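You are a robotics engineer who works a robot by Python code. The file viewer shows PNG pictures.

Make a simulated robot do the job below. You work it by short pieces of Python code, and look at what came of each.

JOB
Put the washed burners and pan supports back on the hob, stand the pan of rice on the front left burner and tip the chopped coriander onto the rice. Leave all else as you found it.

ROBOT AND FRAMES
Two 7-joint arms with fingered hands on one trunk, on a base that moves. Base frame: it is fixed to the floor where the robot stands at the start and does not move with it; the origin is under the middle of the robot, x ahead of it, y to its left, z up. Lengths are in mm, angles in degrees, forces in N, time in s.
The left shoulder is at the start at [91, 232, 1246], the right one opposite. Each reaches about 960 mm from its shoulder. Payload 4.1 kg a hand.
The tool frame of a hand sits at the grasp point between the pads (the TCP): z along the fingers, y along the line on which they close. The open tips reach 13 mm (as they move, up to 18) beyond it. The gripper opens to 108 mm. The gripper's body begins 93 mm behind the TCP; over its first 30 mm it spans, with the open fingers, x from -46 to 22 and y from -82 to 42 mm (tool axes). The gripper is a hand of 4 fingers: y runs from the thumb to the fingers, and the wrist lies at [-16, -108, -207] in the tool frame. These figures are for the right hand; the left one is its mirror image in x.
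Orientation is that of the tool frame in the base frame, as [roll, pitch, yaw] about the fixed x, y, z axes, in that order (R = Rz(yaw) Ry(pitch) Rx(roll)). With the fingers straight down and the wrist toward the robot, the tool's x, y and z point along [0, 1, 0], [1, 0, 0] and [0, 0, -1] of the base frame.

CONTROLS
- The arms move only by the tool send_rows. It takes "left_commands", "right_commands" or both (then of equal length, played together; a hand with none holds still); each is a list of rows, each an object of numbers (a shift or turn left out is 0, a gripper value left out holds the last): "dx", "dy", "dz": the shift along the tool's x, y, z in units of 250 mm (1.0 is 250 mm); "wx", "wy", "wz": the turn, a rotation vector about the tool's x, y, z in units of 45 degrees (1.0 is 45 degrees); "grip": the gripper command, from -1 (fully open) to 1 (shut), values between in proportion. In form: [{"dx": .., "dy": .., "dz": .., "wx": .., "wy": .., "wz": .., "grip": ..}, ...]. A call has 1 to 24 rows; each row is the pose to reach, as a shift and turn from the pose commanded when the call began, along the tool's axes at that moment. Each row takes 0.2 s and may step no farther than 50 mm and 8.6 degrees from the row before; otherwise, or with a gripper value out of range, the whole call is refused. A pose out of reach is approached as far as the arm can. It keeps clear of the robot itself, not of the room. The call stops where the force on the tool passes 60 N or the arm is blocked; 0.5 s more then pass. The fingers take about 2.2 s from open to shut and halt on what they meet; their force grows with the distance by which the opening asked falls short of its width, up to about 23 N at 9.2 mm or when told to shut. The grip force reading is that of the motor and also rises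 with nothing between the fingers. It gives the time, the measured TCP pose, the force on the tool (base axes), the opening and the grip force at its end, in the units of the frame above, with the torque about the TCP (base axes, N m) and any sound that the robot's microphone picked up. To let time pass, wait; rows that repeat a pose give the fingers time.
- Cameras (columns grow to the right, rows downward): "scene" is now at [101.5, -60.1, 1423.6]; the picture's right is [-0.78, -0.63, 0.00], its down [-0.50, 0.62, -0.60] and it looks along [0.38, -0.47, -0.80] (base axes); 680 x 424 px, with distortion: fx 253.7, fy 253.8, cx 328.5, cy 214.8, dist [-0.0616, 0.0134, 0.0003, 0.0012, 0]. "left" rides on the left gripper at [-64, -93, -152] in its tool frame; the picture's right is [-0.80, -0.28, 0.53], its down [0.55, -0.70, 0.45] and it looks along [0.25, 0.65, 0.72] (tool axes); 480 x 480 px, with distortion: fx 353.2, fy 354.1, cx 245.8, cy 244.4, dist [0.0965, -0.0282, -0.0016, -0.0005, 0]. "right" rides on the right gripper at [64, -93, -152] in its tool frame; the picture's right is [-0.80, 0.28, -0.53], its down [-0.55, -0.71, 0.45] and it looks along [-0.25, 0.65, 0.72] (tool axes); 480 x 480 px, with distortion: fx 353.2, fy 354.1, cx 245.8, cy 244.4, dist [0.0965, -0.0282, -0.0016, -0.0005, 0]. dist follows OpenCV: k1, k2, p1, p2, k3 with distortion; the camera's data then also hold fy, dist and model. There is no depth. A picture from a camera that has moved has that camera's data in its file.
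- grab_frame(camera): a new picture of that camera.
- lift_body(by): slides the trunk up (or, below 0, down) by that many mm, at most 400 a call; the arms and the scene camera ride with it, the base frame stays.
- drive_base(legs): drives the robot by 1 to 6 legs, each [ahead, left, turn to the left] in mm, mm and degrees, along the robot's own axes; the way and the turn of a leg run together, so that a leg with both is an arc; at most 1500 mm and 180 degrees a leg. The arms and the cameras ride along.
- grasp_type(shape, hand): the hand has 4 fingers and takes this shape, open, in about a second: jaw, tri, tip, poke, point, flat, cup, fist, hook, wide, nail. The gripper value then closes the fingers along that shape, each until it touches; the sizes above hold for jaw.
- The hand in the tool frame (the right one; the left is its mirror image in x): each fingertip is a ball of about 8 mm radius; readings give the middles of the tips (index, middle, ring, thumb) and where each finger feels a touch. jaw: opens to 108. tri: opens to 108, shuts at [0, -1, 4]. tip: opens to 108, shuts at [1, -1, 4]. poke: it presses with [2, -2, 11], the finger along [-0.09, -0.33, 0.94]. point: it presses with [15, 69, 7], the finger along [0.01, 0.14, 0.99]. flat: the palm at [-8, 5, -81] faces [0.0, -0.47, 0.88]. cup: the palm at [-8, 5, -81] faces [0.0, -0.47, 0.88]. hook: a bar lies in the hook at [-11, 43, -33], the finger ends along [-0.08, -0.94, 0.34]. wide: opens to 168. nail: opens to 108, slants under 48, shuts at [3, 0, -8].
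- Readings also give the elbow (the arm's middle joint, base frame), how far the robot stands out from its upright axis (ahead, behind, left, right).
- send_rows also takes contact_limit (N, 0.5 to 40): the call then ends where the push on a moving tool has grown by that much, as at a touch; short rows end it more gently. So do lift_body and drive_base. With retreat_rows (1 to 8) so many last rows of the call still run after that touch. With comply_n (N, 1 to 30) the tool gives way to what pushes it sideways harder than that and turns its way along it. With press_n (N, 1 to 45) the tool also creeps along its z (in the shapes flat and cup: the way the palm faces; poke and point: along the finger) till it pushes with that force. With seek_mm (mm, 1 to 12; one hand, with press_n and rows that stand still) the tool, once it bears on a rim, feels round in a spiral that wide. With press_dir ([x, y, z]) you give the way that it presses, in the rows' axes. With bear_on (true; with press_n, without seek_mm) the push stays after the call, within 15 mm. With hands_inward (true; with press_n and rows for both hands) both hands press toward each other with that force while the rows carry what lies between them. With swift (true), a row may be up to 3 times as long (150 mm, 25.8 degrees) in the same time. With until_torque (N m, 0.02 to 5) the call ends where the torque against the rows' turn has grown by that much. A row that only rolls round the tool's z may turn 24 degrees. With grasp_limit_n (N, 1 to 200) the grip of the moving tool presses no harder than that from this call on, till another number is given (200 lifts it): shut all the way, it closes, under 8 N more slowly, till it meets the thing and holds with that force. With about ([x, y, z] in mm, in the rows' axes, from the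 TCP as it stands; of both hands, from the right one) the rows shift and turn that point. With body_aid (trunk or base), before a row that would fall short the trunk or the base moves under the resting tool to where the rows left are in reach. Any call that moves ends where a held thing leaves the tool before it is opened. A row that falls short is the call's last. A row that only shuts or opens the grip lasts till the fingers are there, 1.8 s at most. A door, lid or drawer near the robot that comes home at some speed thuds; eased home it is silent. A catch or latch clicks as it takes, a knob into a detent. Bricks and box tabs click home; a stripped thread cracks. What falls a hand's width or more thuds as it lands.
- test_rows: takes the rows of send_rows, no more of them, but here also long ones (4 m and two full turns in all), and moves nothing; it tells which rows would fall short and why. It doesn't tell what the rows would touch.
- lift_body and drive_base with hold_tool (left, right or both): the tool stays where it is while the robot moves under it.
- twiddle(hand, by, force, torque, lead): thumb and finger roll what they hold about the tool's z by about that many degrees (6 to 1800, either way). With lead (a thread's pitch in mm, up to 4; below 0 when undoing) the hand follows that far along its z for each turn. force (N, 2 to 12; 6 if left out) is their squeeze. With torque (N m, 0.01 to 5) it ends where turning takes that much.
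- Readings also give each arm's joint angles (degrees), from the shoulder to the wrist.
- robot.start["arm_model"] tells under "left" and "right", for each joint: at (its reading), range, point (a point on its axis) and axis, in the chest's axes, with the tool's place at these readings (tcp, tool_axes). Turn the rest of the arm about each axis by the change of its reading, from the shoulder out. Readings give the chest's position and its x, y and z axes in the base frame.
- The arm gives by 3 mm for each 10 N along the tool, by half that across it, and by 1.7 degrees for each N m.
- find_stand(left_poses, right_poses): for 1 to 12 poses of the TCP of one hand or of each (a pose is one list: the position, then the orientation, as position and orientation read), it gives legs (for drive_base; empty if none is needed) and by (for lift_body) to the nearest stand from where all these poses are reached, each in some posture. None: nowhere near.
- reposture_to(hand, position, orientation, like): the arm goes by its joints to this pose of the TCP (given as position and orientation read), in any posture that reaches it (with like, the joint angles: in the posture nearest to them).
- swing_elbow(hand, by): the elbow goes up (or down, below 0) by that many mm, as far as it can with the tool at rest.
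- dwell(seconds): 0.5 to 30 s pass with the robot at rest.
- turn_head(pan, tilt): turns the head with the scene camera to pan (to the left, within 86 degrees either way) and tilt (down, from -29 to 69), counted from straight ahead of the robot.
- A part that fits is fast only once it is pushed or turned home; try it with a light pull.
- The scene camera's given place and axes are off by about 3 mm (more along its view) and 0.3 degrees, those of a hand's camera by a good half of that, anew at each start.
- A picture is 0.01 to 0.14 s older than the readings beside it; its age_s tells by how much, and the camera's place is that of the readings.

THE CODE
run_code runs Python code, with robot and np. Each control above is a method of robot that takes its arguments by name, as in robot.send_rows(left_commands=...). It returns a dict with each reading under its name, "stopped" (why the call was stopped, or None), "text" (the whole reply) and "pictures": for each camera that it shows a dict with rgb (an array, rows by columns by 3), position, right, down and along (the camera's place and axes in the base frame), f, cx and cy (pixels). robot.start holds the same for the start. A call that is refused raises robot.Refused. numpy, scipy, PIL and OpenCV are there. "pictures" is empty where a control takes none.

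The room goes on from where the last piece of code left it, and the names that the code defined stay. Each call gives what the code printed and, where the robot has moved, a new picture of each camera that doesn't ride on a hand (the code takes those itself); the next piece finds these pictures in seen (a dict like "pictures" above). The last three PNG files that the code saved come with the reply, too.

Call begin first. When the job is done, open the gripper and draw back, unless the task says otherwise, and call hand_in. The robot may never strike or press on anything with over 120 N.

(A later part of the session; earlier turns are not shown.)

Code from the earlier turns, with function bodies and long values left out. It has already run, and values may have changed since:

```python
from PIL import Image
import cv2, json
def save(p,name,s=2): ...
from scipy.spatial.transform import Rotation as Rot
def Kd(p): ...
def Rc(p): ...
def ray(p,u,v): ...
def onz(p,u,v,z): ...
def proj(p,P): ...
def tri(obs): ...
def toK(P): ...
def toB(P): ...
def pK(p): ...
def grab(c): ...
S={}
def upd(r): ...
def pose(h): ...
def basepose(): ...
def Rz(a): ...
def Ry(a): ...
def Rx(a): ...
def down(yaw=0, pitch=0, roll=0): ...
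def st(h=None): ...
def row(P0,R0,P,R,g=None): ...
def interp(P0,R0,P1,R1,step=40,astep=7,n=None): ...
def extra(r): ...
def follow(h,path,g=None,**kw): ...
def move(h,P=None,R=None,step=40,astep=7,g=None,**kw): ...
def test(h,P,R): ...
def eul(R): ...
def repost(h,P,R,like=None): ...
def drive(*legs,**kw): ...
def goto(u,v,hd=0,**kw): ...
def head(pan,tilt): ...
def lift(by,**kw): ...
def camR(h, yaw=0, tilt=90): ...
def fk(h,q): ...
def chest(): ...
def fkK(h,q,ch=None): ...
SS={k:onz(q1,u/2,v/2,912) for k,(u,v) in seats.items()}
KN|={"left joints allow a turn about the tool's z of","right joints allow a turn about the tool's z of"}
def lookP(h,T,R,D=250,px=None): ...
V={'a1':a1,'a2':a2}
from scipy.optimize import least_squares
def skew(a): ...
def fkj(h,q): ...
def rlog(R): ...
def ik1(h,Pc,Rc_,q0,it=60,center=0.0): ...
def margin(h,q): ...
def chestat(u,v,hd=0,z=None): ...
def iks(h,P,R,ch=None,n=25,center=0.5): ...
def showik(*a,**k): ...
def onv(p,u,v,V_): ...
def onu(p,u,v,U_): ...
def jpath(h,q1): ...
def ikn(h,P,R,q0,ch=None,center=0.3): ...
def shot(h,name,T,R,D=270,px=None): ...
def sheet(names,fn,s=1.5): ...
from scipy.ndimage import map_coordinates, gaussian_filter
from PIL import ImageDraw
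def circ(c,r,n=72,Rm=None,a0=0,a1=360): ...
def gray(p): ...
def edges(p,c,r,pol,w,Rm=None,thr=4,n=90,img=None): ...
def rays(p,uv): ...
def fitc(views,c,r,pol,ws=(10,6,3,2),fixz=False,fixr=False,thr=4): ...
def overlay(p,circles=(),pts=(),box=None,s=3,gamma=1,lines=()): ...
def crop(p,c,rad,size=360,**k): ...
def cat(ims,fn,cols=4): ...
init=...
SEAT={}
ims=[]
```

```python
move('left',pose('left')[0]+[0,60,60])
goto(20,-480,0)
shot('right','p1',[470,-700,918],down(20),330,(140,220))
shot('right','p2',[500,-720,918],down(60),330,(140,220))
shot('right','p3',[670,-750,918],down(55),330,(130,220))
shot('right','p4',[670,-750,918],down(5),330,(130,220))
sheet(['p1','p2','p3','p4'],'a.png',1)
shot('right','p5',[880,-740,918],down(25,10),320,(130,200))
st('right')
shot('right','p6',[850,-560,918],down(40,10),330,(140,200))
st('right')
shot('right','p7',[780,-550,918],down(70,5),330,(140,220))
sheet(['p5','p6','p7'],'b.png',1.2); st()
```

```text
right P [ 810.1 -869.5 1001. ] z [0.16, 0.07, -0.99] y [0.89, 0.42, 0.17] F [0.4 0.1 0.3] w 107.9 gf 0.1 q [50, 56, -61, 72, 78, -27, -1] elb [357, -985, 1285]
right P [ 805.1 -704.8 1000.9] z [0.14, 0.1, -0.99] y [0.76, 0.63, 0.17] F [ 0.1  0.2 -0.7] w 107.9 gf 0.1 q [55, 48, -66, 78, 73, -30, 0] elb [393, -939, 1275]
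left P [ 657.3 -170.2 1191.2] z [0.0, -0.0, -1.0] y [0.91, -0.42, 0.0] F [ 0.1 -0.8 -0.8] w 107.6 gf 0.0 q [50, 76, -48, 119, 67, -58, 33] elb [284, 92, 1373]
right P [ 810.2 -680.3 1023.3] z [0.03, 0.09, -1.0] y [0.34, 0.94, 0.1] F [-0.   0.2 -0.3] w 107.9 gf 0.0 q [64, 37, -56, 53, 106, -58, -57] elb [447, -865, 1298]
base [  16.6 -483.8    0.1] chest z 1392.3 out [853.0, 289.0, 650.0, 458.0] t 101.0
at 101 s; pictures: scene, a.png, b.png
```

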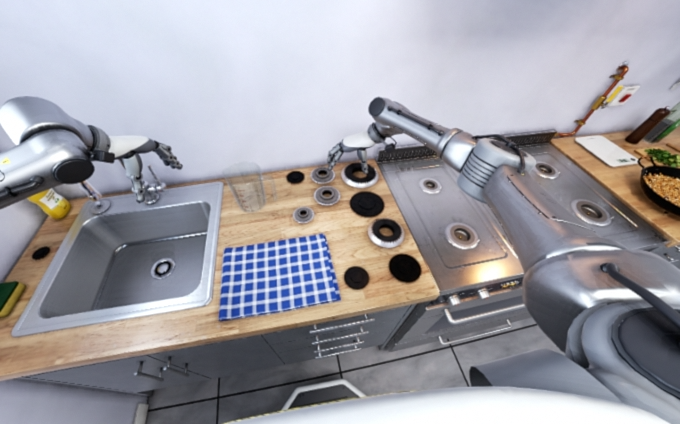

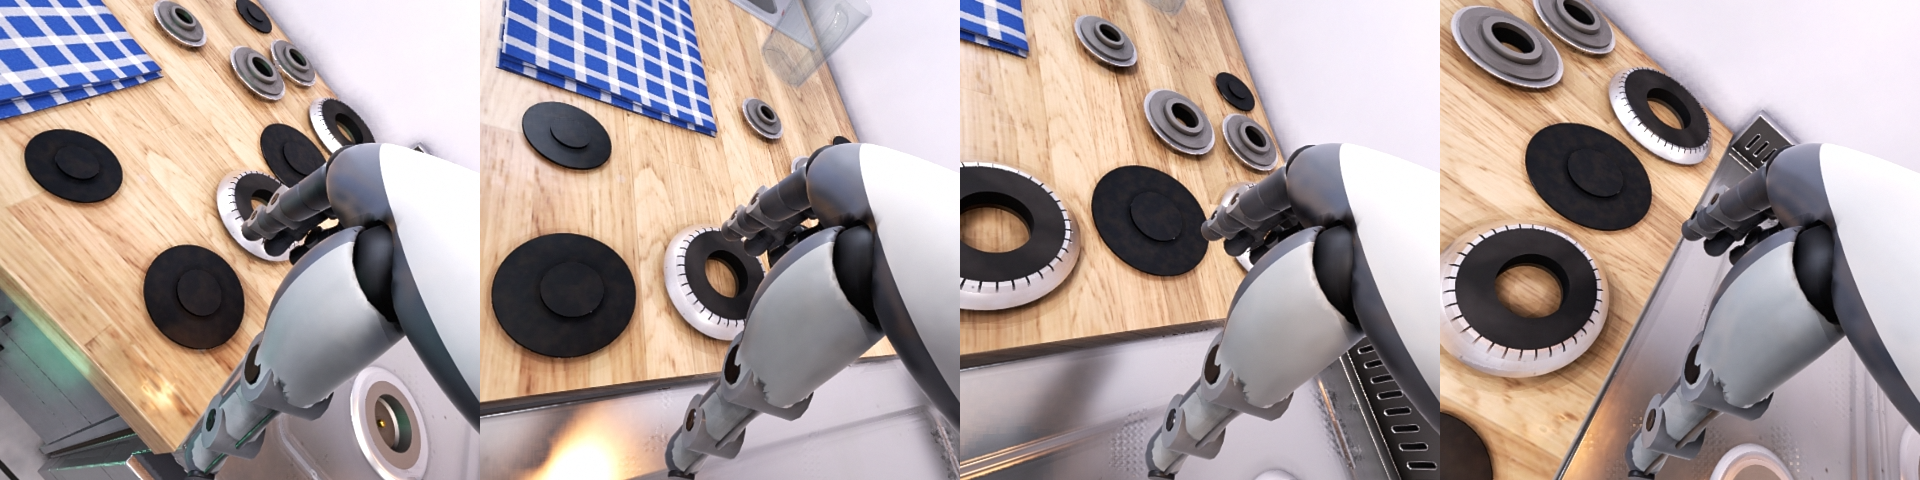

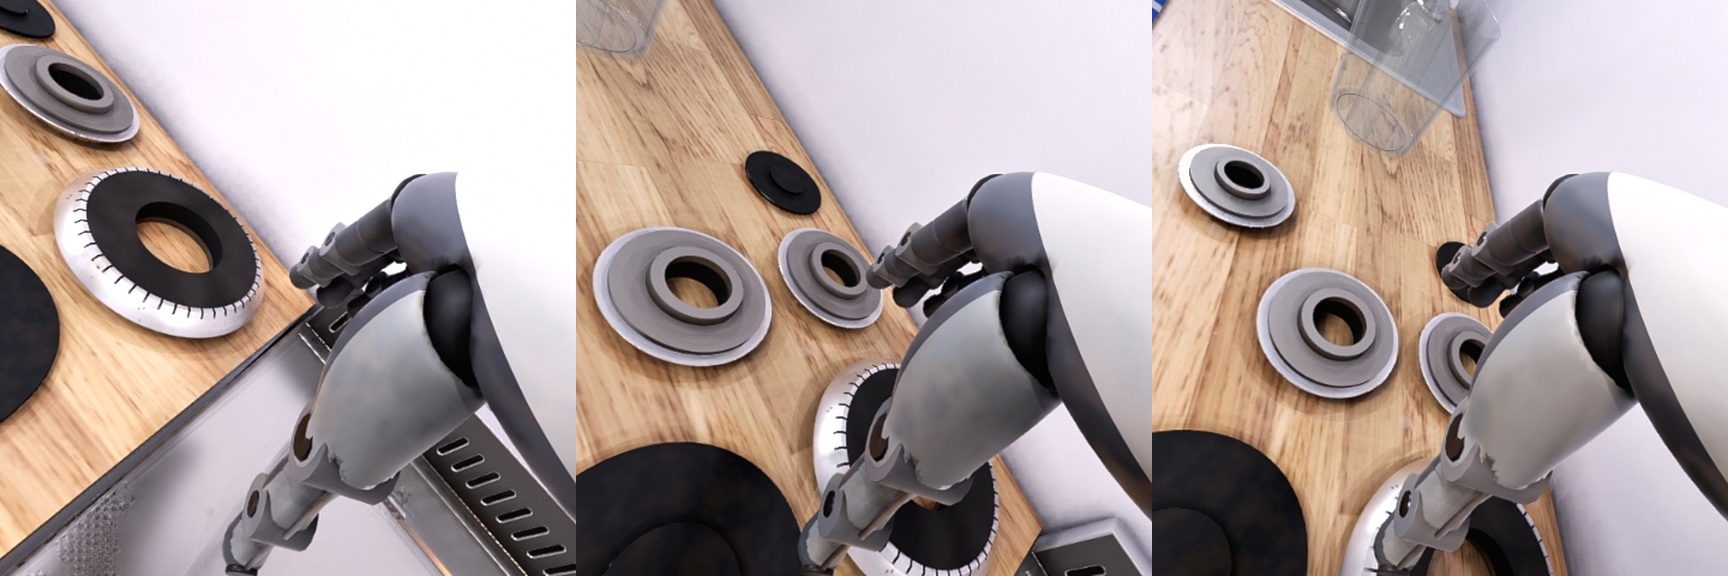

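```python
move('right',[620,-750,1080],down(25))
F={}
def ft(name,vs,c,r,pol,ws=(10,6,3,2),**k):
    x,e,n=fitc([V[v] for v in vs],c,r,pol,ws,**k); F[name]=(x,vs); print(name,x,e,n); return x
x=ft('capL',['a1','p1','p2'],[463,-785,915],50,1)
ft('capLb',['a1','p1','p2'],x[:3]+[0,0,4],21,0,(4,3,2),thr=1.5)
x=ft('capM2',['p1','p2'],[460,-633,915],37,1)
ft('capM2b',['p1','p2'],x[:3]+[0,0,4],16,0,(4,3,2),thr=1.5)
x=ft('capW',['a2','p3','p4'],[738,-742,915],62,1)
ft('capWb',['a2','p3','p4'],x[:3]+[0,0,4],27,0,(4,3,2),thr=1.5)
x=ft('capM1',['a3','p3','p6'],[930,-497,915],36,1)
ft('capM1b',['a3','p3','p6'],x[:3]+[0,0,4],15,0,(4,3,2),thr=1.5)
x=ft('crL',['a2','p3','p4','a1'],[600,-768,932],46,1)
ft('crLh',['a2','p3','p4','a1'],x[:3],23,0,(4,3,2),thr=2)
x=ft('crW',['a2','p4','p5'],[897,-754,932],57,1)
ft('crWh',['a2','p4','p5'],x[:3],28,0,(4,3,2),thr=2)
x=ft('crM2',['a2','a3','p6','p7'],[800,-598,935],17,1)
x=ft('crM1',['a2','a3','p6','p5'],[915,-595,935],17,1)
x=ft('crS',['a3','p3','p7'],[718,-506,935],12,1)
ims=[crop(V[F[k][1][i]],F[k][0][:3],75,300,circles=[F[j][0] for j in F if j.startswith(k)],gamma=0.55) for k,i in [('capL',0),('capM2',1),('capW',0),('capM1',0),('crL',2),('crW',2),('crM2',2),('crM1',1),('crS',2)]]
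cat(ims,'a.png',5)
```

```text
off by [-1.9 -2.5  2.5] 0.2
capL [ 467.9 -783.7  914.6   48.7] 0.41 269
capLb [ 467.9 -783.7  919.    21.3] 0.43 264
capM2 [ 461.9 -633.   914.8   37.3] 0.39 155
capM2b [ 462.1 -632.7  919.2   16.3] 0.33 136
capW [ 740.5 -737.3  912.5   64.2] 0.31 192
capWb [ 740.7 -737.2  916.5   28. ] 0.32 182
capM1 [ 926.7 -493.1  912.3   37.7] 0.96 129
capM1b [ 929.3 -490.   914.5   16.2] 0.49 137
crL [ 600.9 -764.9  932.1   45.9] 0.18 247
crLh [ 601.2 -764.7  931.2   24.4] 0.2 257
crW [ 887.6 -748.9  934.5   60.1] 0.38 227
crWh [ 887.5 -748.9  934.2   31.4] 0.35 247
crM2 [ 795.2 -602.3  934.8   18.1] 0.3 348
crM1 [ 908.1 -603.6  935.2   17.9] 0.34 311
crS [ 717.9 -502.6  929.9   12.2] 0.51 184
at 104 s; pictures: scene, a.png
```

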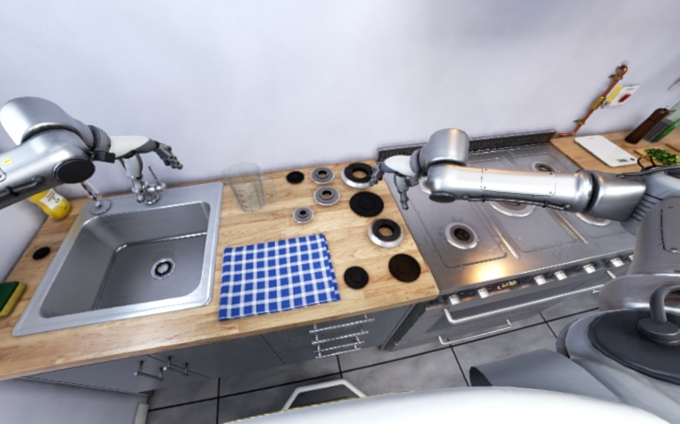

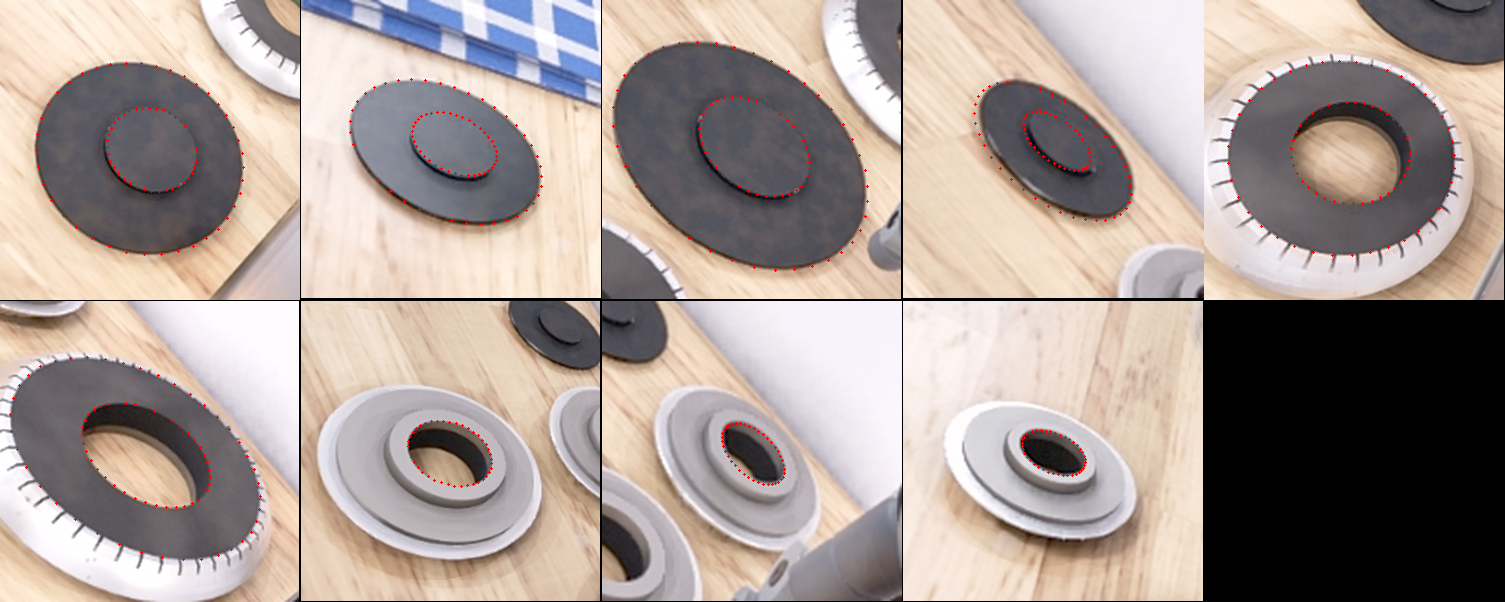

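```python
c=F['crM2'][0][:3]
ft('crM2s',['a2','a3','p6','p7'],c,24,0,(3,2),thr=1.5)
ft('crM2base',['a2','a3','p6','p7'],c-[0,0,7],41,0,(4,3,2),thr=1.5)
ft('crM2rim',['a2','a3','p6','p7'],c-[0,0,12],47,0,(4,3,2),thr=1.5)
c=F['crS'][0][:3]
ft('crSs',['a3','p3','p7'],c,17,0,(3,2),thr=1.5)
ft('crSbase',['a3','p3','p7'],c-[0,0,7],30,0,(4,3,2),thr=1.5)
ft('crSrim',['a3','p3','p7'],c-[0,0,12],36,0,(4,3,2),thr=1.5)
ft('crLrim',['a2','p3','p4','a1'],F['crL'][0][:3]-[0,0,12],58,0,(4,3,2),thr=1.5)
ft('crWrim',['a2','p4','p5'],F['crW'][0][:3]-[0,0,12],73,0,(4,3,2),thr=1.5)
def grip(h,g,n=1,**kw):
    r=upd(robot.send_rows(**{h+'_commands':[dict(grip=float(g))]*n},**kw)); extra(r); return r
def shape(h,s):
    r=upd(robot.grasp_type(shape=s,hand=h)); extra(r); return r
TIPS={}
for s_ in ['wide','jaw','tri','tip','nail']:
    shape('right',s_); print(s_)
    for g in [-1,-0.7,-0.4,-0.1,0.2,0.5,0.8]:
        grip('right',g,2); TIPS[s_,g]=(S['right_grip_width'],np.array(S['right_fingertips']))
        print('  ',g,S['right_grip_width'],np.round(S['right_fingertips']).astype(int).tolist())
```

```text
crM2s [ 795.4 -602.   933.9   25.3] 0.29 321
crM2base [ 795.3 -602.1  926.7   43.5] 0.36 266
crM2rim [ 795.6 -602.1  924.    48.7] 0.35 299
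crSs [ 717.5 -503.7  930.    16. ] 0.37 117
crSbase [ 718.  -502.6  921.7   32.5] 0.52 142
crSrim [ 718.7 -501.8  917.9   37.1] 0.64 138
crLrim [ 600.3 -765.   920.8   60.2] 0.27 164
crWrim [ 887.7 -749.1  922.8   74.7] 0.48 139
wide
   > left_mean force : [-0.13, 0.28, 0.19]
   > right_mean force : [-0.08, -0.14, 0.21]
   -1 167.9 [[9, 90, -19], [-10, 92, -19], [-28, 92, -21], [-10, -90, -16]]
   > left_mean force : [-0.01, 0.14, -0.14]
   > right_mean force : [-0.03, 0.16, -0.05]
   -0.7 144.6 [[10, 79, -8], [-10, 79, -7], [-28, 81, -11], [-10, -79, -6]]
   > left_mean force : [-0.09, 0.05, -0.28]
   > right_mean force : [0.24, 0.06, -0.05]
   -0.4 118.3 [[8, 63, 1], [-10, 66, 2], [-28, 66, -3], [-7, -63, 0]]
   > left_mean force : [-0.02, -0.02, -0.02]
   > right_mean force : [-0.05, -0.12, -0.11]
   -0.1 92.7 [[9, 54, 5], [-9, 54, 4], [-27, 54, 0], [-6, -54, 4]]
   > left_mean force : [-0.02, -0.11, 0.01]
   > right_mean force : [0.0, 0.04, 0.22]
   0.2 67.5 [[8, 41, 5], [-10, 42, 4], [-27, 42, 1], [-3, -41, 3]]
   > left_mean force : [-0.05, 0.13, 0.16]
   > right_mean force : [-0.16, 0.23, 0.18]
   0.5 42.9 [[8, 29, 4], [-9, 28, 4], [-27, 29, -1], [-2, -29, 3]]
   > left_mean force : [0.11, 0.23, -0.03]
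   > right_mean force : [-0.12, -0.06, 0.07]
   0.8 17.8 [[7, 14, 4], [-10, 16, 4], [-28, 17, 1], [0, -15, 3]]
jaw
   > left_mean force : [-0.13, 0.13, -0.04]
   > right_mean force : [-0.28, 0.04, 0.05]
   -1 102.5 [[9, 61, 3], [-10, 61, 4], [-28, 62, 1], [-8, -61, 2]]
   > left_mean force : [-0.08, -0.1, -0.03]
   > right_mean force : [-0.16, 0.16, 0.25]
   -0.7 93.3 [[9, 54, 5], [-10, 54, 4], [-27, 54, -1], [-6, -54, 3]]
   > left_mean force : [0.04, -0.03, -0.09]
   > right_mean force : [0.01, -0.08, -0.05]
   -0.4 77.1 [[9, 45, 5], [-10, 46, 5], [-28, 46, 1], [-5, -45, 3]]
   > left_mean force : [-0.04, -0.07, 0.17]
   > right_mean force : [0.06, -0.27, 0.13]
   -0.1 59.4 [[8, 37, 4], [-10, 38, 4], [-27, 38, 0], [-3, -38, 3]]
   > left_mean force : [0.1, -0.1, -0.07]
   > right_mean force : [-0.06, 0.0, 0.01]
   0.2 43.6 [[8, 29, 4], [-10, 29, 4], [-27, 30, 0], [-2, -30, 3]]
   > left_mean force : [-0.02, -0.1, 0.15]
   > right_mean force : [-0.09, 0.26, 0.11]
   0.5 28.3 [[8, 20, 4], [-10, 22, 4], [-27, 22, 0], [-1, -21, 3]]
   > left_mean force : [0.21, -0.09, -0.08]
   > right_mean force : [-0.07, -0.14, 0.16]
   0.8 10.1 [[10, 13, 5], [-10, 13, 6], [-28, 14, 0], [0, -14, 3]]
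tri
   > left_mean force : [0.12, -0.12, -0.14]
   > right_mean force : [-0.38, 0.1, 0.2]
   -1 105.7 [[10, 61, 4], [-9, 61, 4], [-27, -8, -60], [-7, -61, 2]]
   > left_mean force : [0.04, 0.0, -0.12]
   > right_mean force : [-0.02, 0.11, -0.06]
   -0.7 91.6 [[10, 54, 4], [-9, 53, 4], [-27, -7, -60], [-6, -52, 3]]
   > left_mean force : [-0.05, 0.04, 0.11]
   > right_mean force : [-0.09, -0.06, -0.06]
   -0.4 76.1 [[9, 45, 4], [-10, 46, 3], [-27, -7, -60], [-5, -46, 3]]
   > left_mean force : [-0.23, -0.09, -0.13]
   > right_mean force : [0.05, 0.1, 0.03]
   -0.1 59.1 [[9, 37, 4], [-10, 37, 4], [-27, -7, -60], [-4, -38, 3]]
   > left_mean force : [-0.05, 0.04, -0.03]
   > right_mean force : [0.16, -0.08, -0.16]
   0.2 42.8 [[9, 29, 4], [-10, 29, 5], [-27, -7, -60], [-1, -29, 4]]
   > left_mean force : [0.07, 0.04, -0.05]
   > right_mean force : [0.07, 0.16, -0.26]
   0.5 26.3 [[9, 20, 4], [-11, 21, 4], [-26, -8, -60], [-1, -22, 3]]
   > left_mean force : [0.07, 0.24, -0.1]
   > right_mean force : [-0.01, 0.0, -0.14]
   0.8 11.4 [[10, 12, 3], [-10, 12, 2], [-27, -7, -60], [0, -11, 3]]
tip
   > left_mean force : [-0.23, -0.12, -0.22]
   > right_mean force : [-0.31, 0.25, 0.0]
   -1 100.7 [[0, 62, 4], [-10, -5, -51], [-26, -7, -59], [-7, -61, 2]]
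   > left_mean force : [0.17, -0.12, -0.01]
   > right_mean force : [0.13, 0.15, -0.07]
   -0.7 89.7 [[0, 53, 4], [-10, -5, -51], [-27, -7, -60], [-6, -55, 2]]
   > left_mean force : [0.05, 0.16, -0.1]
   > right_mean force : [-0.02, 0.08, 0.16]
   -0.4 73.6 [[0, 45, 4], [-10, -5, -51], [-27, -7, -60], [-5, -46, 2]]
   > left_mean force : [-0.09, 0.01, 0.13]
   > right_mean force : [-0.17, -0.03, 0.02]
   -0.1 59.5 [[0, 37, 5], [-10, -5, -51], [-27, -7, -60], [-5, -37, 3]]
   > left_mean force : [0.15, -0.05, 0.02]
   > right_mean force : [-0.1, -0.12, 0.03]
   0.2 43.1 [[-1, 29, 5], [-10, -5, -51], [-26, -8, -59], [-2, -30, 2]]
   > left_mean force : [0.0, 0.15, 0.01]
   > right_mean force : [0.26, 0.13, 0.14]
   0.5 25.8 [[0, 21, 3], [-8, -4, -51], [-27, -8, -60], [-2, -22, 3]]
   > left_mean force : [-0.1, -0.12, -0.04]
   > right_mean force : [-0.31, 0.1, -0.19]
   0.8 9.8 [[1, 12, 4], [-8, -4, -51], [-27, -8, -60], [1, -14, 3]]
nail
   > left_mean force : [-0.02, 0.04, -0.14]
   > right_mean force : [-0.09, -0.16, 0.05]
   -1 103.2 [[0, 56, 5], [-8, -4, -51], [-27, -8, -60], [-8, -62, 2]]
   > left_mean force : [0.12, 0.02, 0.07]
   > right_mean force : [0.27, 0.24, 0.05]
   -0.7 90.5 [[0, 53, 4], [-8, -4, -51], [-27, -8, -60], [-6, -54, 3]]
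   > left_mean force : [0.14, -0.18, -0.02]
   > right_mean force : [0.13, 0.08, 0.35]
   -0.4 74.6 [[0, 44, 4], [-10, -4, -51], [-27, -8, -60], [-5, -45, 3]]
   > left_mean force : [-0.09, 0.04, -0.03]
   > right_mean force : [-0.01, 0.04, -0.14]
   -0.1 60.0 [[-1, 37, -2], [-8, -3, -51], [-27, -8, -60], [-3, -38, -3]]
   > left_mean force : [0.0, 0.1, 0.0]
   > right_mean force : [-0.01, -0.09, 0.13]
   0.2 42.8 [[0, 29, -8], [-9, -3, -51], [-27, -9, -59], [0, -30, -9]]
   > left_mean force : [-0.14, -0.05, 0.1]
   > right_mean force : [0.0, 0.03, 0.07]
   0.5 26.5 [[2, 20, -6], [-9, -3, -51], [-27, -8, -60], [0, -22, -10]]
   > left_mean force : [-0.14, -0.02, -0.28]
   > right_mean force : [0.33, -0.04, -0.08]
   0.8 10.9 [[3, 13, -7], [-9, -3, -51], [-27, -8, -60], [1, -14, -8]]
at 152 s; pictures: scene
```

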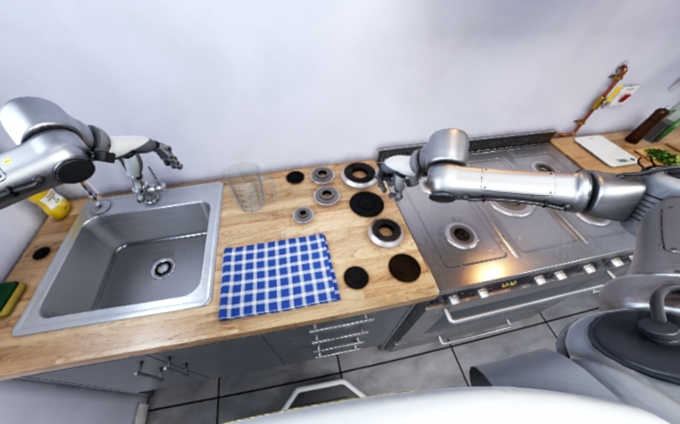

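```python
KN|={'left_mean force','right_mean force'}
def tipsK(h):
    P,R=pose(h); return P+np.array(S[h+'_fingertips'])@R.T
def probe(h,d,limit=3,step=4,**kw):
    P,R=pose(h); d=np.array(d,float)
    r=follow(h,interp(P,R,P+d,R,step),contact_limit=limit,**kw); return r
shape('right','tri'); grip('right',0.3,2)
move('right',[600,-610,940],down(45)); st('right')
probe('right',[0,0,-25],2,2); st('right'); print(tipsK('right')); print(S['text'])
move('right',[600,-610,990])
```

```text
right P [ 599.5 -607.1  939. ] z [0.0, -0.0, -1.0] y [0.71, 0.71, -0.0] F [-0.1  0.8  0.6] w 37.4 gf 0.0 q [43, 50, -73, 110, 34, -44, 36] elb [336, -965, 1223]
   > stopped in row 10 (right hand) : the force on the tool changed by as much as was asked; the commanded pose now lies on the row's line, as far along as the tool got
   STOPPED: stopped in row 10 (right hand): the force on the tool changed by as much as was asked; the commanded pose now lies on the row's line, as far along as the tool got
right P [ 600.6 -609.3  923.4] z [0.0, -0.0, -1.0] y [0.71, 0.71, 0.0] F [ 0.7  0.9 -0.2] w 37.7 gf 0.1 q [42, 49, -74, 108, 33, -42, 36] elb [335, -967, 1213]
[[ 613.3 -582.8  919.9]
 [ 626.3 -596.4  919.4]
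 [ 613.9 -633.8  983.1]
 [ 582.3 -630.3  920.4]]
time_s: 159.0
left_position: [676.0, 62.7, 1190.8]
left_orientation: [179.9, 0.0, 85.2]
left_contact_force: [-0.9, -0.2, -0.1]
left_wrist_torque: [-0.02, -0.01, 0.0]
left_grip_width: 107.6
left_grip_force: 0.1
left_shape: jaw
left_fingertips: [[-8.7, 60.7, 4.8], [11.0, 62.9, 3.4], [27.1, 61.7, -0.3], [6.5, -62.1, 1.7]]
left_joint angles: [50.2, 76.1, -48.2, 118.7, 67.2, -58.4, 32.7]
left_elbow: [237.6, 180.8, 1373.9]
right_position: [771.8, -369.2, 923.4]
right_orientation: [179.9, 0.3, 155.0]
right_contact_force: [0.4, 1.1, -0.2]
right_wrist_torque: [0.01, 0.02, -0.01]
right_grip_width: 37.7
right_grip_force: 0.1
right_shape: tri
right_fingertips: [[9.7, 27.8, 3.5], [-9.1, 27.3, 4.1], [-27.0, -7.8, -59.6], [-1.8, -27.8, 3.0]]
right_joint angles: [41.7, 49.3, -73.5, 108.2, 32.8, -42.2, 35.8]
right_elbow: [643.8, -795.6, 1212.9]
right joints allow a turn about the tool's z of: [120.0, -30.0]
trunk travel left (down, up): [-899.0, 41.0]
robot x, y, heading: [179.9, -449.4, 20.1]
stands out: [724.0, 289.0, 649.0, 548.0]
chest position: [185.0, -446.7, 1391.6]
chest axes: [[0.94, 0.3412, -0.0039], [-0.3412, 0.94, -0.0006], [0.0035, 0.0019, 1.0]]
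head pan, tilt: [-10.0, 49.9]
stopped in row 10 (right hand): the force on the tool changed by as much as was asked; the commanded pose now lies on the row's line, as far along as the tool got
at 160 s; pictures: scene
```

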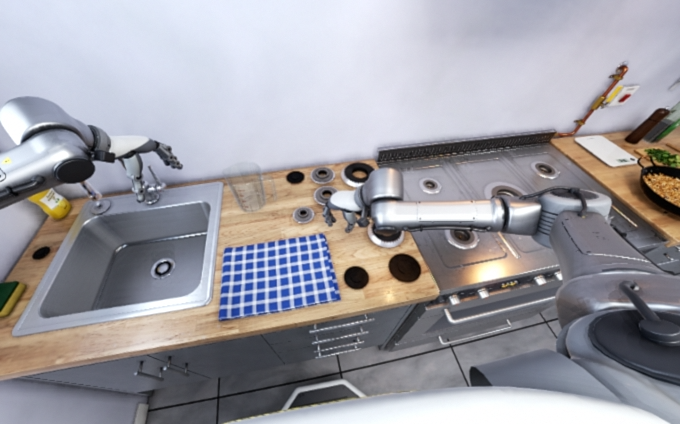

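```python
ZC=910.7
def extra(r):
    for k in r:
        if k not in KN and not k.startswith('stopped'): print('   >',k,':',r[k])
    if r.get('stopped'): print('   STOPPED:',r['stopped'][:110])
def move(h,P=None,R=None,step=40,astep=7,g=None,settle=1,fine=False,**kw):
    P0,R0=pose(h)
    P=P0 if P is None else np.array(P,float); R=R0 if R is None else R
    path=interp(P0,R0,P,R,step,astep); path+= [path[-1]]*settle
    r=follow(h,path,g,**kw)
    P1,R1=pose(h)
    e=np.linalg.norm(P1-P); ea=np.degrees(Rot.from_matrix(R1.T@R).magnitude())
    if fine and not r['stopped'] and (0.8<e<12 or 0.5<ea<4):
        r=follow(h,[(P,R)]*2,g,**kw); P1,R1=pose(h); e=np.linalg.norm(P1-P); ea=np.degrees(Rot.from_matrix(R1.T@R).magnitude())
    if (e>4 or ea>2) and not r['stopped']: print('   off by',P1-P,round(ea,1))
    return r
def gw(w,full=108): return float(np.clip(1-2*w/full,-1,1))
goto(-10,-700,0)
shape('right','wide'); grip('right',gw(146,168),2)
Rg=down(65)@Ry(-4)
c=np.array([600.6,-765,ZC+8.5+0.5])
gc=np.array([-8.5,0.5,1.0])
Pg=c-Rg@gc
move('right',Pg+[0,0,60],Rg,fine=True); st('right')
print(tipsK('right'))
move('right',Pg+[0,0,2],Rg,step=10,contact_limit=4); st('right'); print(tipsK('right'))
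V['g']=grab('right'); overlay(V['g'],circles=[F['crL'][0],F['crLrim'][0]],s=1.6).save('a.png')
```

```text
right P [ 593.  -762.8  979.5] z [0.06, -0.03, -1.0] y [0.42, 0.91, -0.0] F [ 0.1 -0.7  1. ] w 147.4 gf 0.1 q [56, 46, -79, 108, 50, -41, 16] elb [370, -1143, 1267]
[[ 618.4 -686.1  987.9]
 [ 635.3 -694.2  988.7]
 [ 650.5 -700.3  993.5]
 [ 566.2 -841.3  989. ]]
right P [ 592.2 -762.5  921.3] z [0.06, -0.03, -1.0] y [0.42, 0.91, -0.0] F [-0.3  0.9 -1. ] w 147.4 gf 0.1 q [52, 43, -80, 101, 48, -37, 14] elb [360, -1135, 1234]
[[ 617.7 -685.9  930. ]
 [ 634.6 -694.   930.7]
 [ 649.9 -700.2  935.4]
 [ 565.3 -841.   930.4]]
at 170 s; pictures: scene, a.png
```

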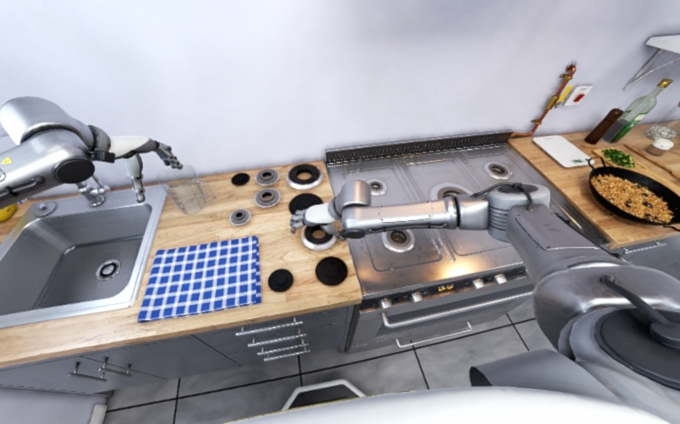

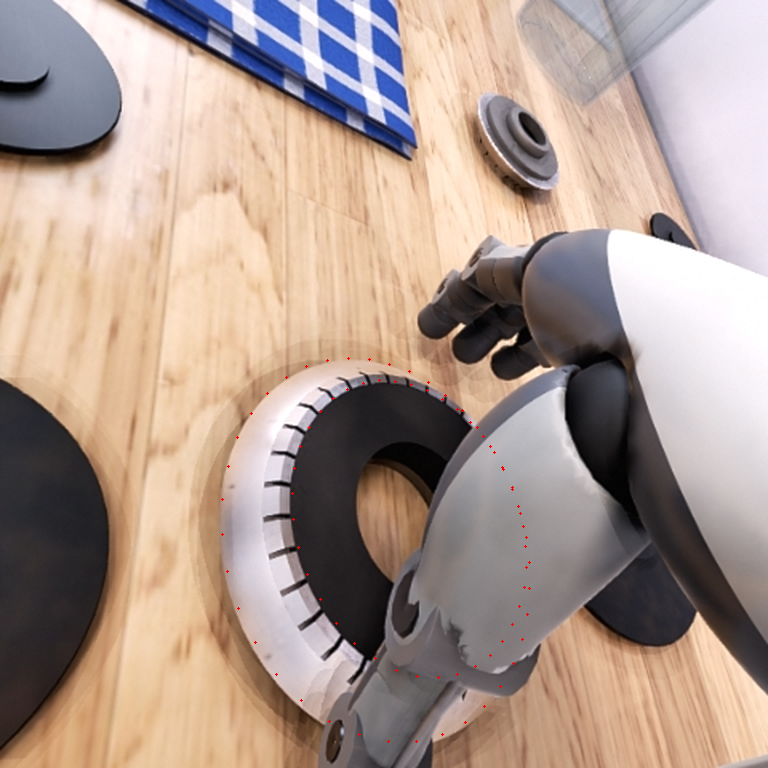

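```python
Rg=down(65)@Ry(4.5); Pg=c-Rg@gc
move('right',Pg+[0,0,1.5],Rg,fine=True)
grip('right',gw(128,168),3); print(S['right_grip_width'],tipsK('right')); st('right')
```

```text
128.0 [[ 615.7 -694.1  925.9]
 [ 633.6 -700.8  923.6]
 [ 648.2 -707.9  927.1]
 [ 571.9 -829.5  925.3]]
right P [ 593.9 -761.5  922.3] z [-0.07, 0.04, -1.0] y [0.42, 0.91, 0.0] F [-0.3  0.9 -0.3] w 128.0 gf 0.0 q [57, 43, -83, 98, 66, -32, 6] elb [378, -1131, 1261]
at 174 s; pictures: scene
```

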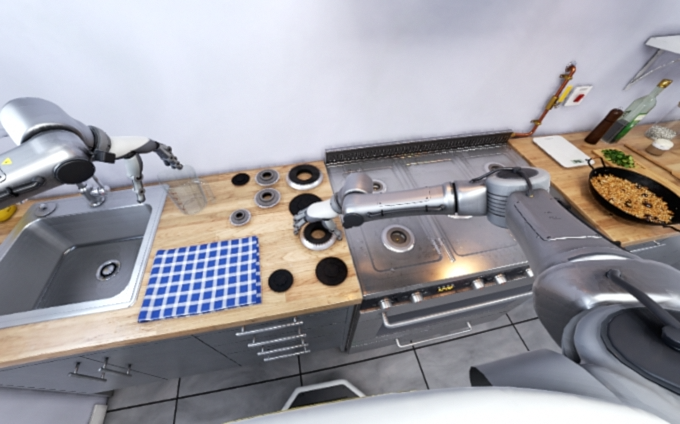

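```python
move('right',Pg+[0,0,-2.0],Rg,step=2,contact_limit=4)
grip('right',1,2,grasp_limit_n=15); print(S['right_grip_width'],tipsK('right')); st('right')
P,R=pose('right'); move('right',P+[0,0,40],R,step=8); st('right'); print(np.array(S['right_fingertips']))
V['g']=grab('right'); overlay(V['g'],circles=[F['crL'][0]+[0,0,40,0],F['crLrim'][0]+[0,0,40,0]],s=1.6).save('a.png')
print(S['text'])
```

```text
> right_touch : [[7.3, 56.6, 1.8], [-10.1, 60.4, 4.1], [-26.5, 56.2, -0.4], [-9.2, -60.9, 2.8]]
113.8 [[ 609.2 -704.3  920.2]
 [ 627.9 -709.   919.4]
 [ 643.9 -718.9  921.6]
 [ 572.6 -825.4  923.7]]
right P [ 592.1 -762.9  923.7] z [-0.07, 0.03, -1.0] y [0.42, 0.91, -0.01] F [-0.7 -0.3  7.8] w 113.8 gf 15.2 q [57, 43, -84, 97, 67, -32, 5] elb [383, -1127, 1260]
   STOPPED: stopped in row 6 (right hand): the held thing left the tool; the commanded pose is now the measured one
right P [ 591.8 -764.5  952.2] z [-0.08, 0.03, -1.0] y [0.42, 0.91, -0.01] F [ 0.  -0.8  0. ] w 73.7 gf 0.2 q [59, 45, -82, 101, 68, -34, 6] elb [380, -1136, 1277]
[[  9.4  45.6   5.7]
 [ -9.8  42.7   3.9]
 [-28.6  51.    0.9]
 [ -5.7 -44.    2.7]]
time_s: 177.9
left_position: [724.4, -151.6, 1191.6]
left_orientation: [179.9, 0.0, 85.2]
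left_contact_force: [0.4, 0.5, 0.2]
left_wrist_torque: [0.03, 0.0, -0.02]
left_grip_width: 107.6
left_grip_force: 0.2
left_shape: jaw
left_fingertips: [[-8.7, 60.7, 4.8], [11.0, 62.9, 3.4], [27.1, 61.7, -0.3], [6.5, -62.1, 1.7]]
left_joint angles: [50.1, 76.1, -48.2, 118.8, 67.1, -58.3, 32.8]
left_elbow: [283.7, -31.2, 1375.3]
right_position: [816.2, -518.1, 952.2]
right_orientation: [-179.7, -4.6, 175.2]
right_contact_force: [0.3, -0.7, 0.0]
right_wrist_torque: [0.03, 0.03, 0.01]
right_grip_width: 73.7
right_grip_force: 0.2
right_shape: wide
right_fingertips: [[9.4, 45.6, 5.7], [-9.8, 42.7, 3.9], [-28.6, 51.0, 0.9], [-5.7, -44.0, 2.7]]
right_joint angles: [58.7, 45.2, -82.3, 101.0, 67.7, -34.5, 6.5]
right_elbow: [742.8, -939.4, 1276.8]
right joints allow a turn about the tool's z of: [120.0, -170.0]
trunk travel left (down, up): [-900.0, 40.0]
robot x, y, heading: [231.3, -662.9, 19.7]
stands out: [724.0, 289.0, 649.0, 507.0]
chest position: [233.4, -660.5, 1394.6]
chest axes: [[0.9404, 0.3401, -0.0043], [-0.3401, 0.9404, -0.0008], [0.0038, 0.0023, 1.0]]
head pan, tilt: [-10.0, 49.9]
stopped in row 6 (right hand): the held thing left the tool; the commanded pose is now the measured one
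at 178 s; pictures: scene, a.png
```

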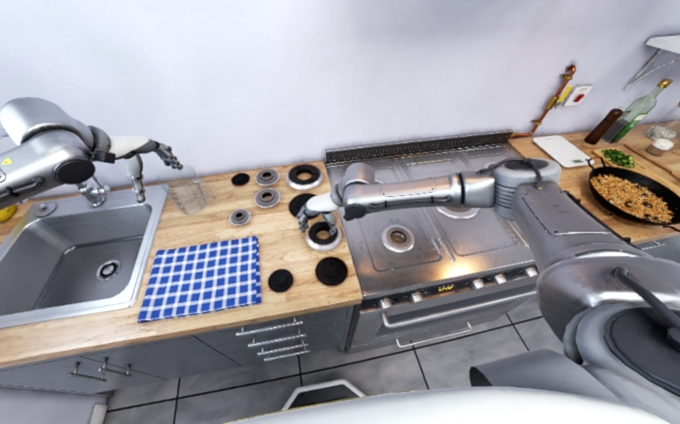

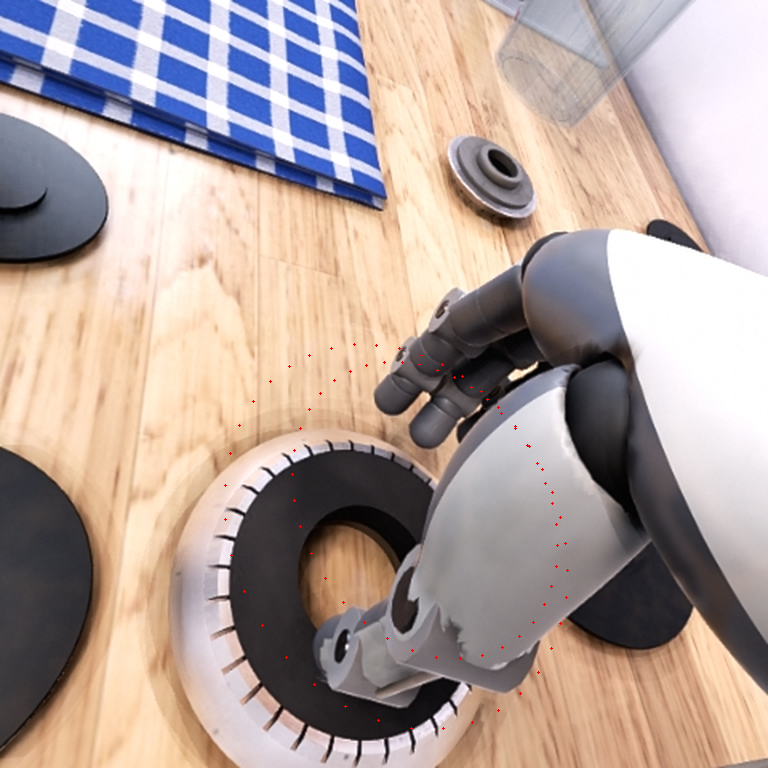

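```python
def held(h,name=None): 
    print(h,'w',S[h+'_grip_width'],'gf',S[h+'_grip_force'],'F',toK(S[h+'_contact_force']),'tipsZ',tipsK(h)[:,2])
x,e,n=fitc([V['g']],F['crL'][0][:3],45.9,1,(14,8,4,2),fixz=True,fixr=True); print(x,e,n)
x2,e,n=fitc([V['g']],[x[0],x[1],920.8],60.2,0,(4,2),fixz=True,fixr=True,thr=1.5); print(x2,e,n)
grip('right',gw(130,168),3)
c=np.array([x[0],x[1],ZC+8.5])
Rg=down(65,-1.5)@Ry(4.5); gc=np.array([-8.5,0,0.5]); Pg=c-Rg@gc
move('right',Pg+[0,0,25],Rg,fine=True); held('right')
probe('right',[0,0,-32],2.5,3); held('right'); print(tipsK('right')-c); st('right')
```

```text
[ 599.6 -768.2  932.1   45.9] 0.65 16
[ 598.9 -768.   920.8   60.2] 0.46 30
right w 131.8 gf 0.0 F [ 0.5 -0.2 -0.4] tipsZ [947.1 944.7 947.1 951.2]
   > right_touch : [None, None, None, [-10.5, -66.6, 1.0]]
   STOPPED: stopped in row 10 (right hand): the force on the tool changed by as much as was asked; the commanded pose now 
right w 130.0 gf 0.2 F [-0.1 -0.2  0.1] tipsZ [925.3 922.9 925.2 929.4]
[[ 13.9  71.9   6.1]
 [ 31.9  63.8   3.7]
 [ 48.1  56.9   6. ]
 [-30.7 -66.4  10.2]]
right P [ 590.9 -765.6  923.7] z [-0.08, 0.01, -1.0] y [0.42, 0.91, -0.03] F [-0.1 -0.2  0.1] w 130.0 gf 0.2 q [57, 43, -83, 98, 66, -34, 6] elb [378, -1129, 1259]
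at 187 s; pictures: scene
```

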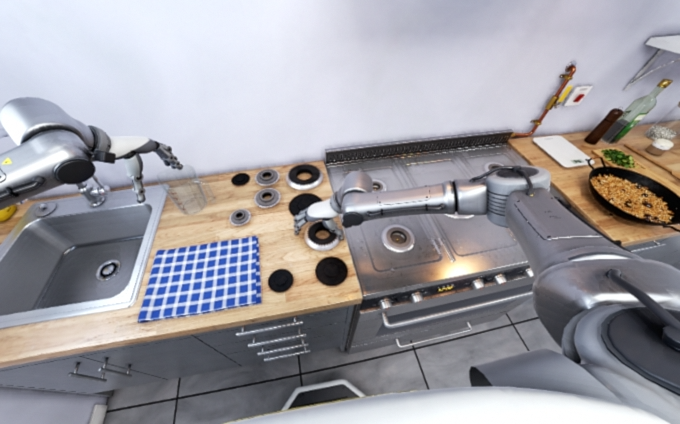

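```python
move('right',pose('right')[0]+[0,0,50])
shot('right','t1',[600,-770,925],down(65),270,(125,240))
shot('right','t2',[600,-770,925],down(25),270,(125,240))
x=ft('crL',['t1','t2'],[599,-772,932],45.9,1,(14,8,4,2))
ft('crLh',['t1','t2'],x[:3],24.4,0,(4,3,2),thr=2)
ft('crLrim',['t1','t2'],x[:3]-[0,0,11],60,0,(4,3,2),thr=1.5)
cat([crop(V[k],x[:3],80,480,circles=[F['crL'][0],F['crLrim'][0]],gamma=0.8) for k in ['t1','t2']],'a.png')
```

```text
crL [ 596.7 -777.9  933.2   45.4] 0.51 171
crLh [ 596.4 -778.3  933.4   23.9] 0.58 156
crLrim [ 596.6 -777.7  920.1   60. ] 0.43 124
at 192 s; pictures: scene, a.png
```

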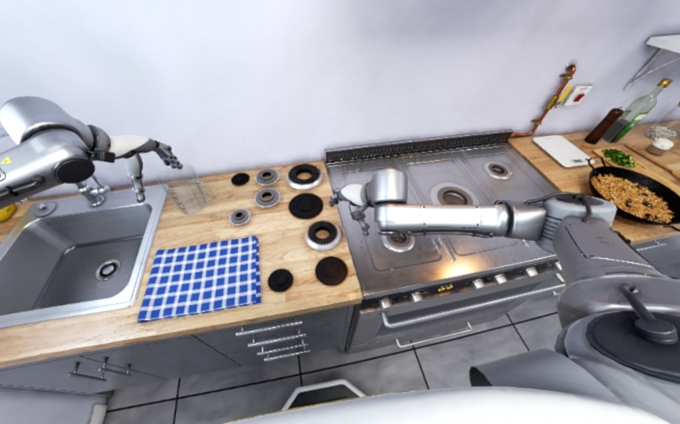

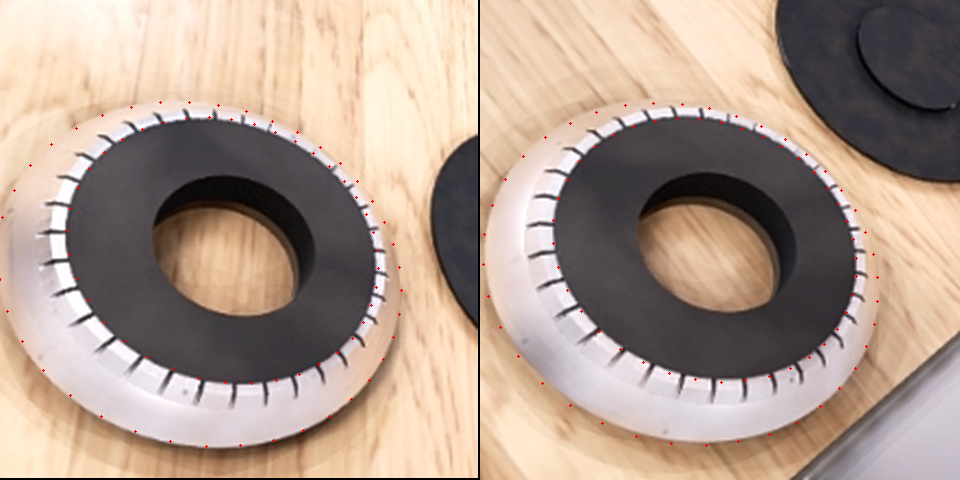

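```python
c=np.array([596.6,-778,ZC+8.5])
Rg=down(55,2.5)@Ry(4.5); Pg=c-Rg@gc
move('right',Pg+[0,0,25],Rg,fine=True); held('right')
probe('right',[0,0,-35],2.5,3); held('right'); T=tipsK('right')-c; print(T,np.linalg.norm(T[:,:2],axis=1)); st('right')
```

```text
right w 129.9 gf 0.0 F [ 0.4 -0.1  0.1] tipsZ [951.  948.5 950.8 945.5]
   > right_touch : [None, None, None, [-8.8, -72.4, 2.6]]
   STOPPED: stopped in row 11 (right hand): the force on the tool changed by as much as was asked; the commanded pose now 
right w 130.0 gf 0.1 F [ 0.3 -0.2  2.2] tipsZ [922.3 919.9 922.2 917.4]
[[ 29.6  67.7   3.1]
 [ 45.9  56.6   0.7]
 [ 60.5  46.7   3. ]
 [-39.2 -60.3  -1.8]] [73.8 72.9 76.4 71.9]
right P [ 591.6 -774.3  916.2] z [-0.05, 0.07, -1.0] y [0.58, 0.81, 0.03] F [ 0.3 -0.2  2.2] w 130.0 gf 0.1 q [52, 45, -82, 100, 48, -30, 26] elb [357, -1145, 1240]
at 196 s; pictures: scene
```

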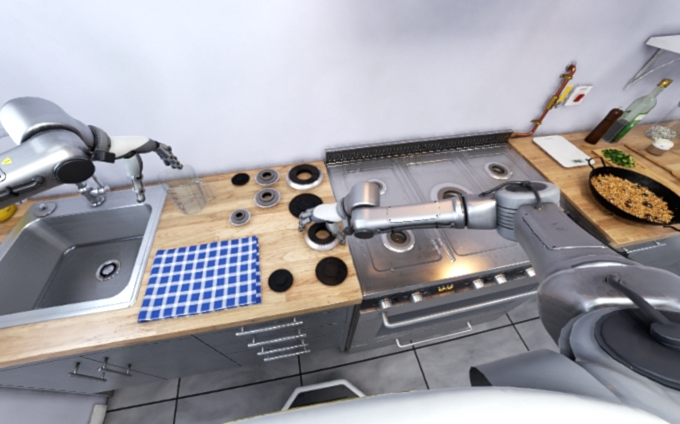

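```python
ZC=910.0
KN|={'right_touch','left_touch'}
def held(h):
    t=S.get(h+'_touch')
    print(h,'w',S[h+'_grip_width'],'gf',S[h+'_grip_force'],'F',toK(S[h+'_contact_force']),'tipsZ',tipsK(h)[:,2],'touch',t)
def upd(r):
    for h in('left','right'):
        if h+'_position' in r: S[h+'_touch']=None
    for k,v in r.items():
        if k!='pictures': S[k]=v
    return r
grip('right',1,2,grasp_limit_n=14); held('right'); T=tipsK('right')-c; print(T,np.linalg.norm(T[:,:2],axis=1))
P,R=pose('right'); move('right',P+[0,0,12],R,step=3); held('right'); print(np.array(S['right_fingertips']))
```

```text
right w 115.2 gf 8.0 F [1.2 0.1 5. ] tipsZ [920.8 919.  920.3 917.9] touch [[9.1, 54.7, 1.7], [-14.2, 65.3, 11.2], [-25.5, 53.2, -0.3], [-7.9, -64.4, -2.2]]
[[ 25.6  61.7   1.6]
 [ 41.2  51.2  -0.2]
 [ 53.7  37.7   1.1]
 [-37.2 -56.5  -1.3]] [66.8 65.8 65.6 67.7]
right w 111.4 gf 14.0 F [-0.3 -0.4 -0.9] tipsZ [929.8 928.  929.2 926.1] touch [[8.0, 57.0, 2.8], [-9.1, 57.1, 1.2], [-25.7, 55.2, -0.7], [-7.1, -60.9, -1.4]]
[[  8.7  61.8   2.8]
 [-10.   63.3   3.1]
 [-28.2  60.2   0.2]
 [ -8.3 -67.3  -0.1]]
at 199 s; pictures: scene
```

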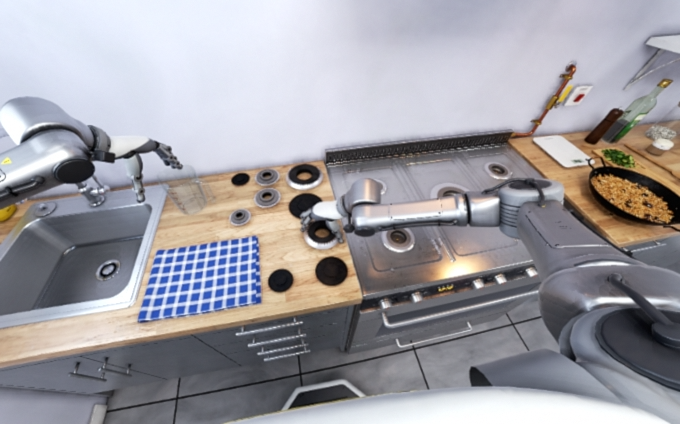

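```python
P0,R0=P,R
move('right',P+[0,0,90],R,step=15); held('right')
def Rn(n):
    n=np.array(n,float)/np.linalg.norm(n); a=np.cross([0,0,1.],n); s=np.linalg.norm(a)
    if s<1e-9: return np.eye(3) if n[2]>0 else Rx(180)
    return Rot.from_rotvec(a/s*np.arctan2(s,n[2])).as_matrix()
def fitpose(views,c,n,model,ws=(8,5,3,2),prior=(0.02,0.02),thr=3,zprior=None):
    # model: list of (offset along n, radius, polarity)
    R0=Rn(n); c0=np.array(c,float); x=np.zeros(5)
    def pr(x): 
        R=R0@Rot.from_rotvec([x[3],x[4],0],degrees=True).as_matrix(); return c0+R0@x[:3],R
    for w in ws:
        c,R=pr(x); E=[]
        for p in views:
            for dz,r,pol in model:
                e=edges(p,c+R[:,2]*dz,r,pol,w,Rm=R,thr=thr)
                if len(e)>3: E.append((p['position'],rays(p,e),dz,r))
        def res(x):
            c,R=pr(x); nn=R[:,2]; o=[]
            for oo,d,dz,r in E:
                cc=c+nn*dz; X=oo+d*(((cc-oo)@nn)/(d@nn))[:,None]; o.append(np.linalg.norm(X-cc,axis=1)-r)
            return np.r_[np.concatenate(o),x[:2]*prior[0],x[2]*(zprior or prior[0]),x[3:]*prior[1]]
        x=least_squares(res,x,loss='cauchy',f_scale=0.25*w).x
    c,R=pr(x); e=np.abs(res(x)[:-5]); print('   fit',c,'n',np.round(R[:,2],3).tolist(),'med',round(float(np.median(e)),2),'in',int((e<0.8).sum()),'/',len(e))
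    return c,R[:,2]
def mcirc(c,n,model): return [(*(np.array(c)+np.array(n)*dz),r,Rn(n)) for dz,r,_ in model]
MOD={'crL':[(0,45.7,1),(0,24.2,0),(-12,60,0)],'crW':[(0,60.1,1),(0,31.4,0),(-12,74.7,0)]}
V['g']=grab('right'); P,R=pose('right')
cg=np.array([596.6,-778,932.5])+(P-P0)
c,n=fitpose([V['g']],cg,[0,0,1],MOD['crL'],prior=(0.1,0.1))
print('in tool',R.T@(c-P),R.T@n)
overlay(V['g'],circles=mcirc(c,n,MOD['crL']),s=1.6).save('a.png')
```

```text
right w 111.3 gf 13.6 F [ 0.6  0.1 -0.9] tipsZ [1009.3 1007.5 1009.5 1005.6] touch [[9.7, 56.8, 2.0], [-10.2, 57.7, 1.8], [-25.6, 53.7, -0.4], [-7.4, -60.9, -1.3]]
   fit [ 597.5 -777.3 1023.7] n [0.013, -0.016, 1.0] med 0.28 in 120 / 134
in tool [ -3.5  -0.6 -15.2] [ 0.1  0.  -1. ]
at 201 s; pictures: scene, a.png
```

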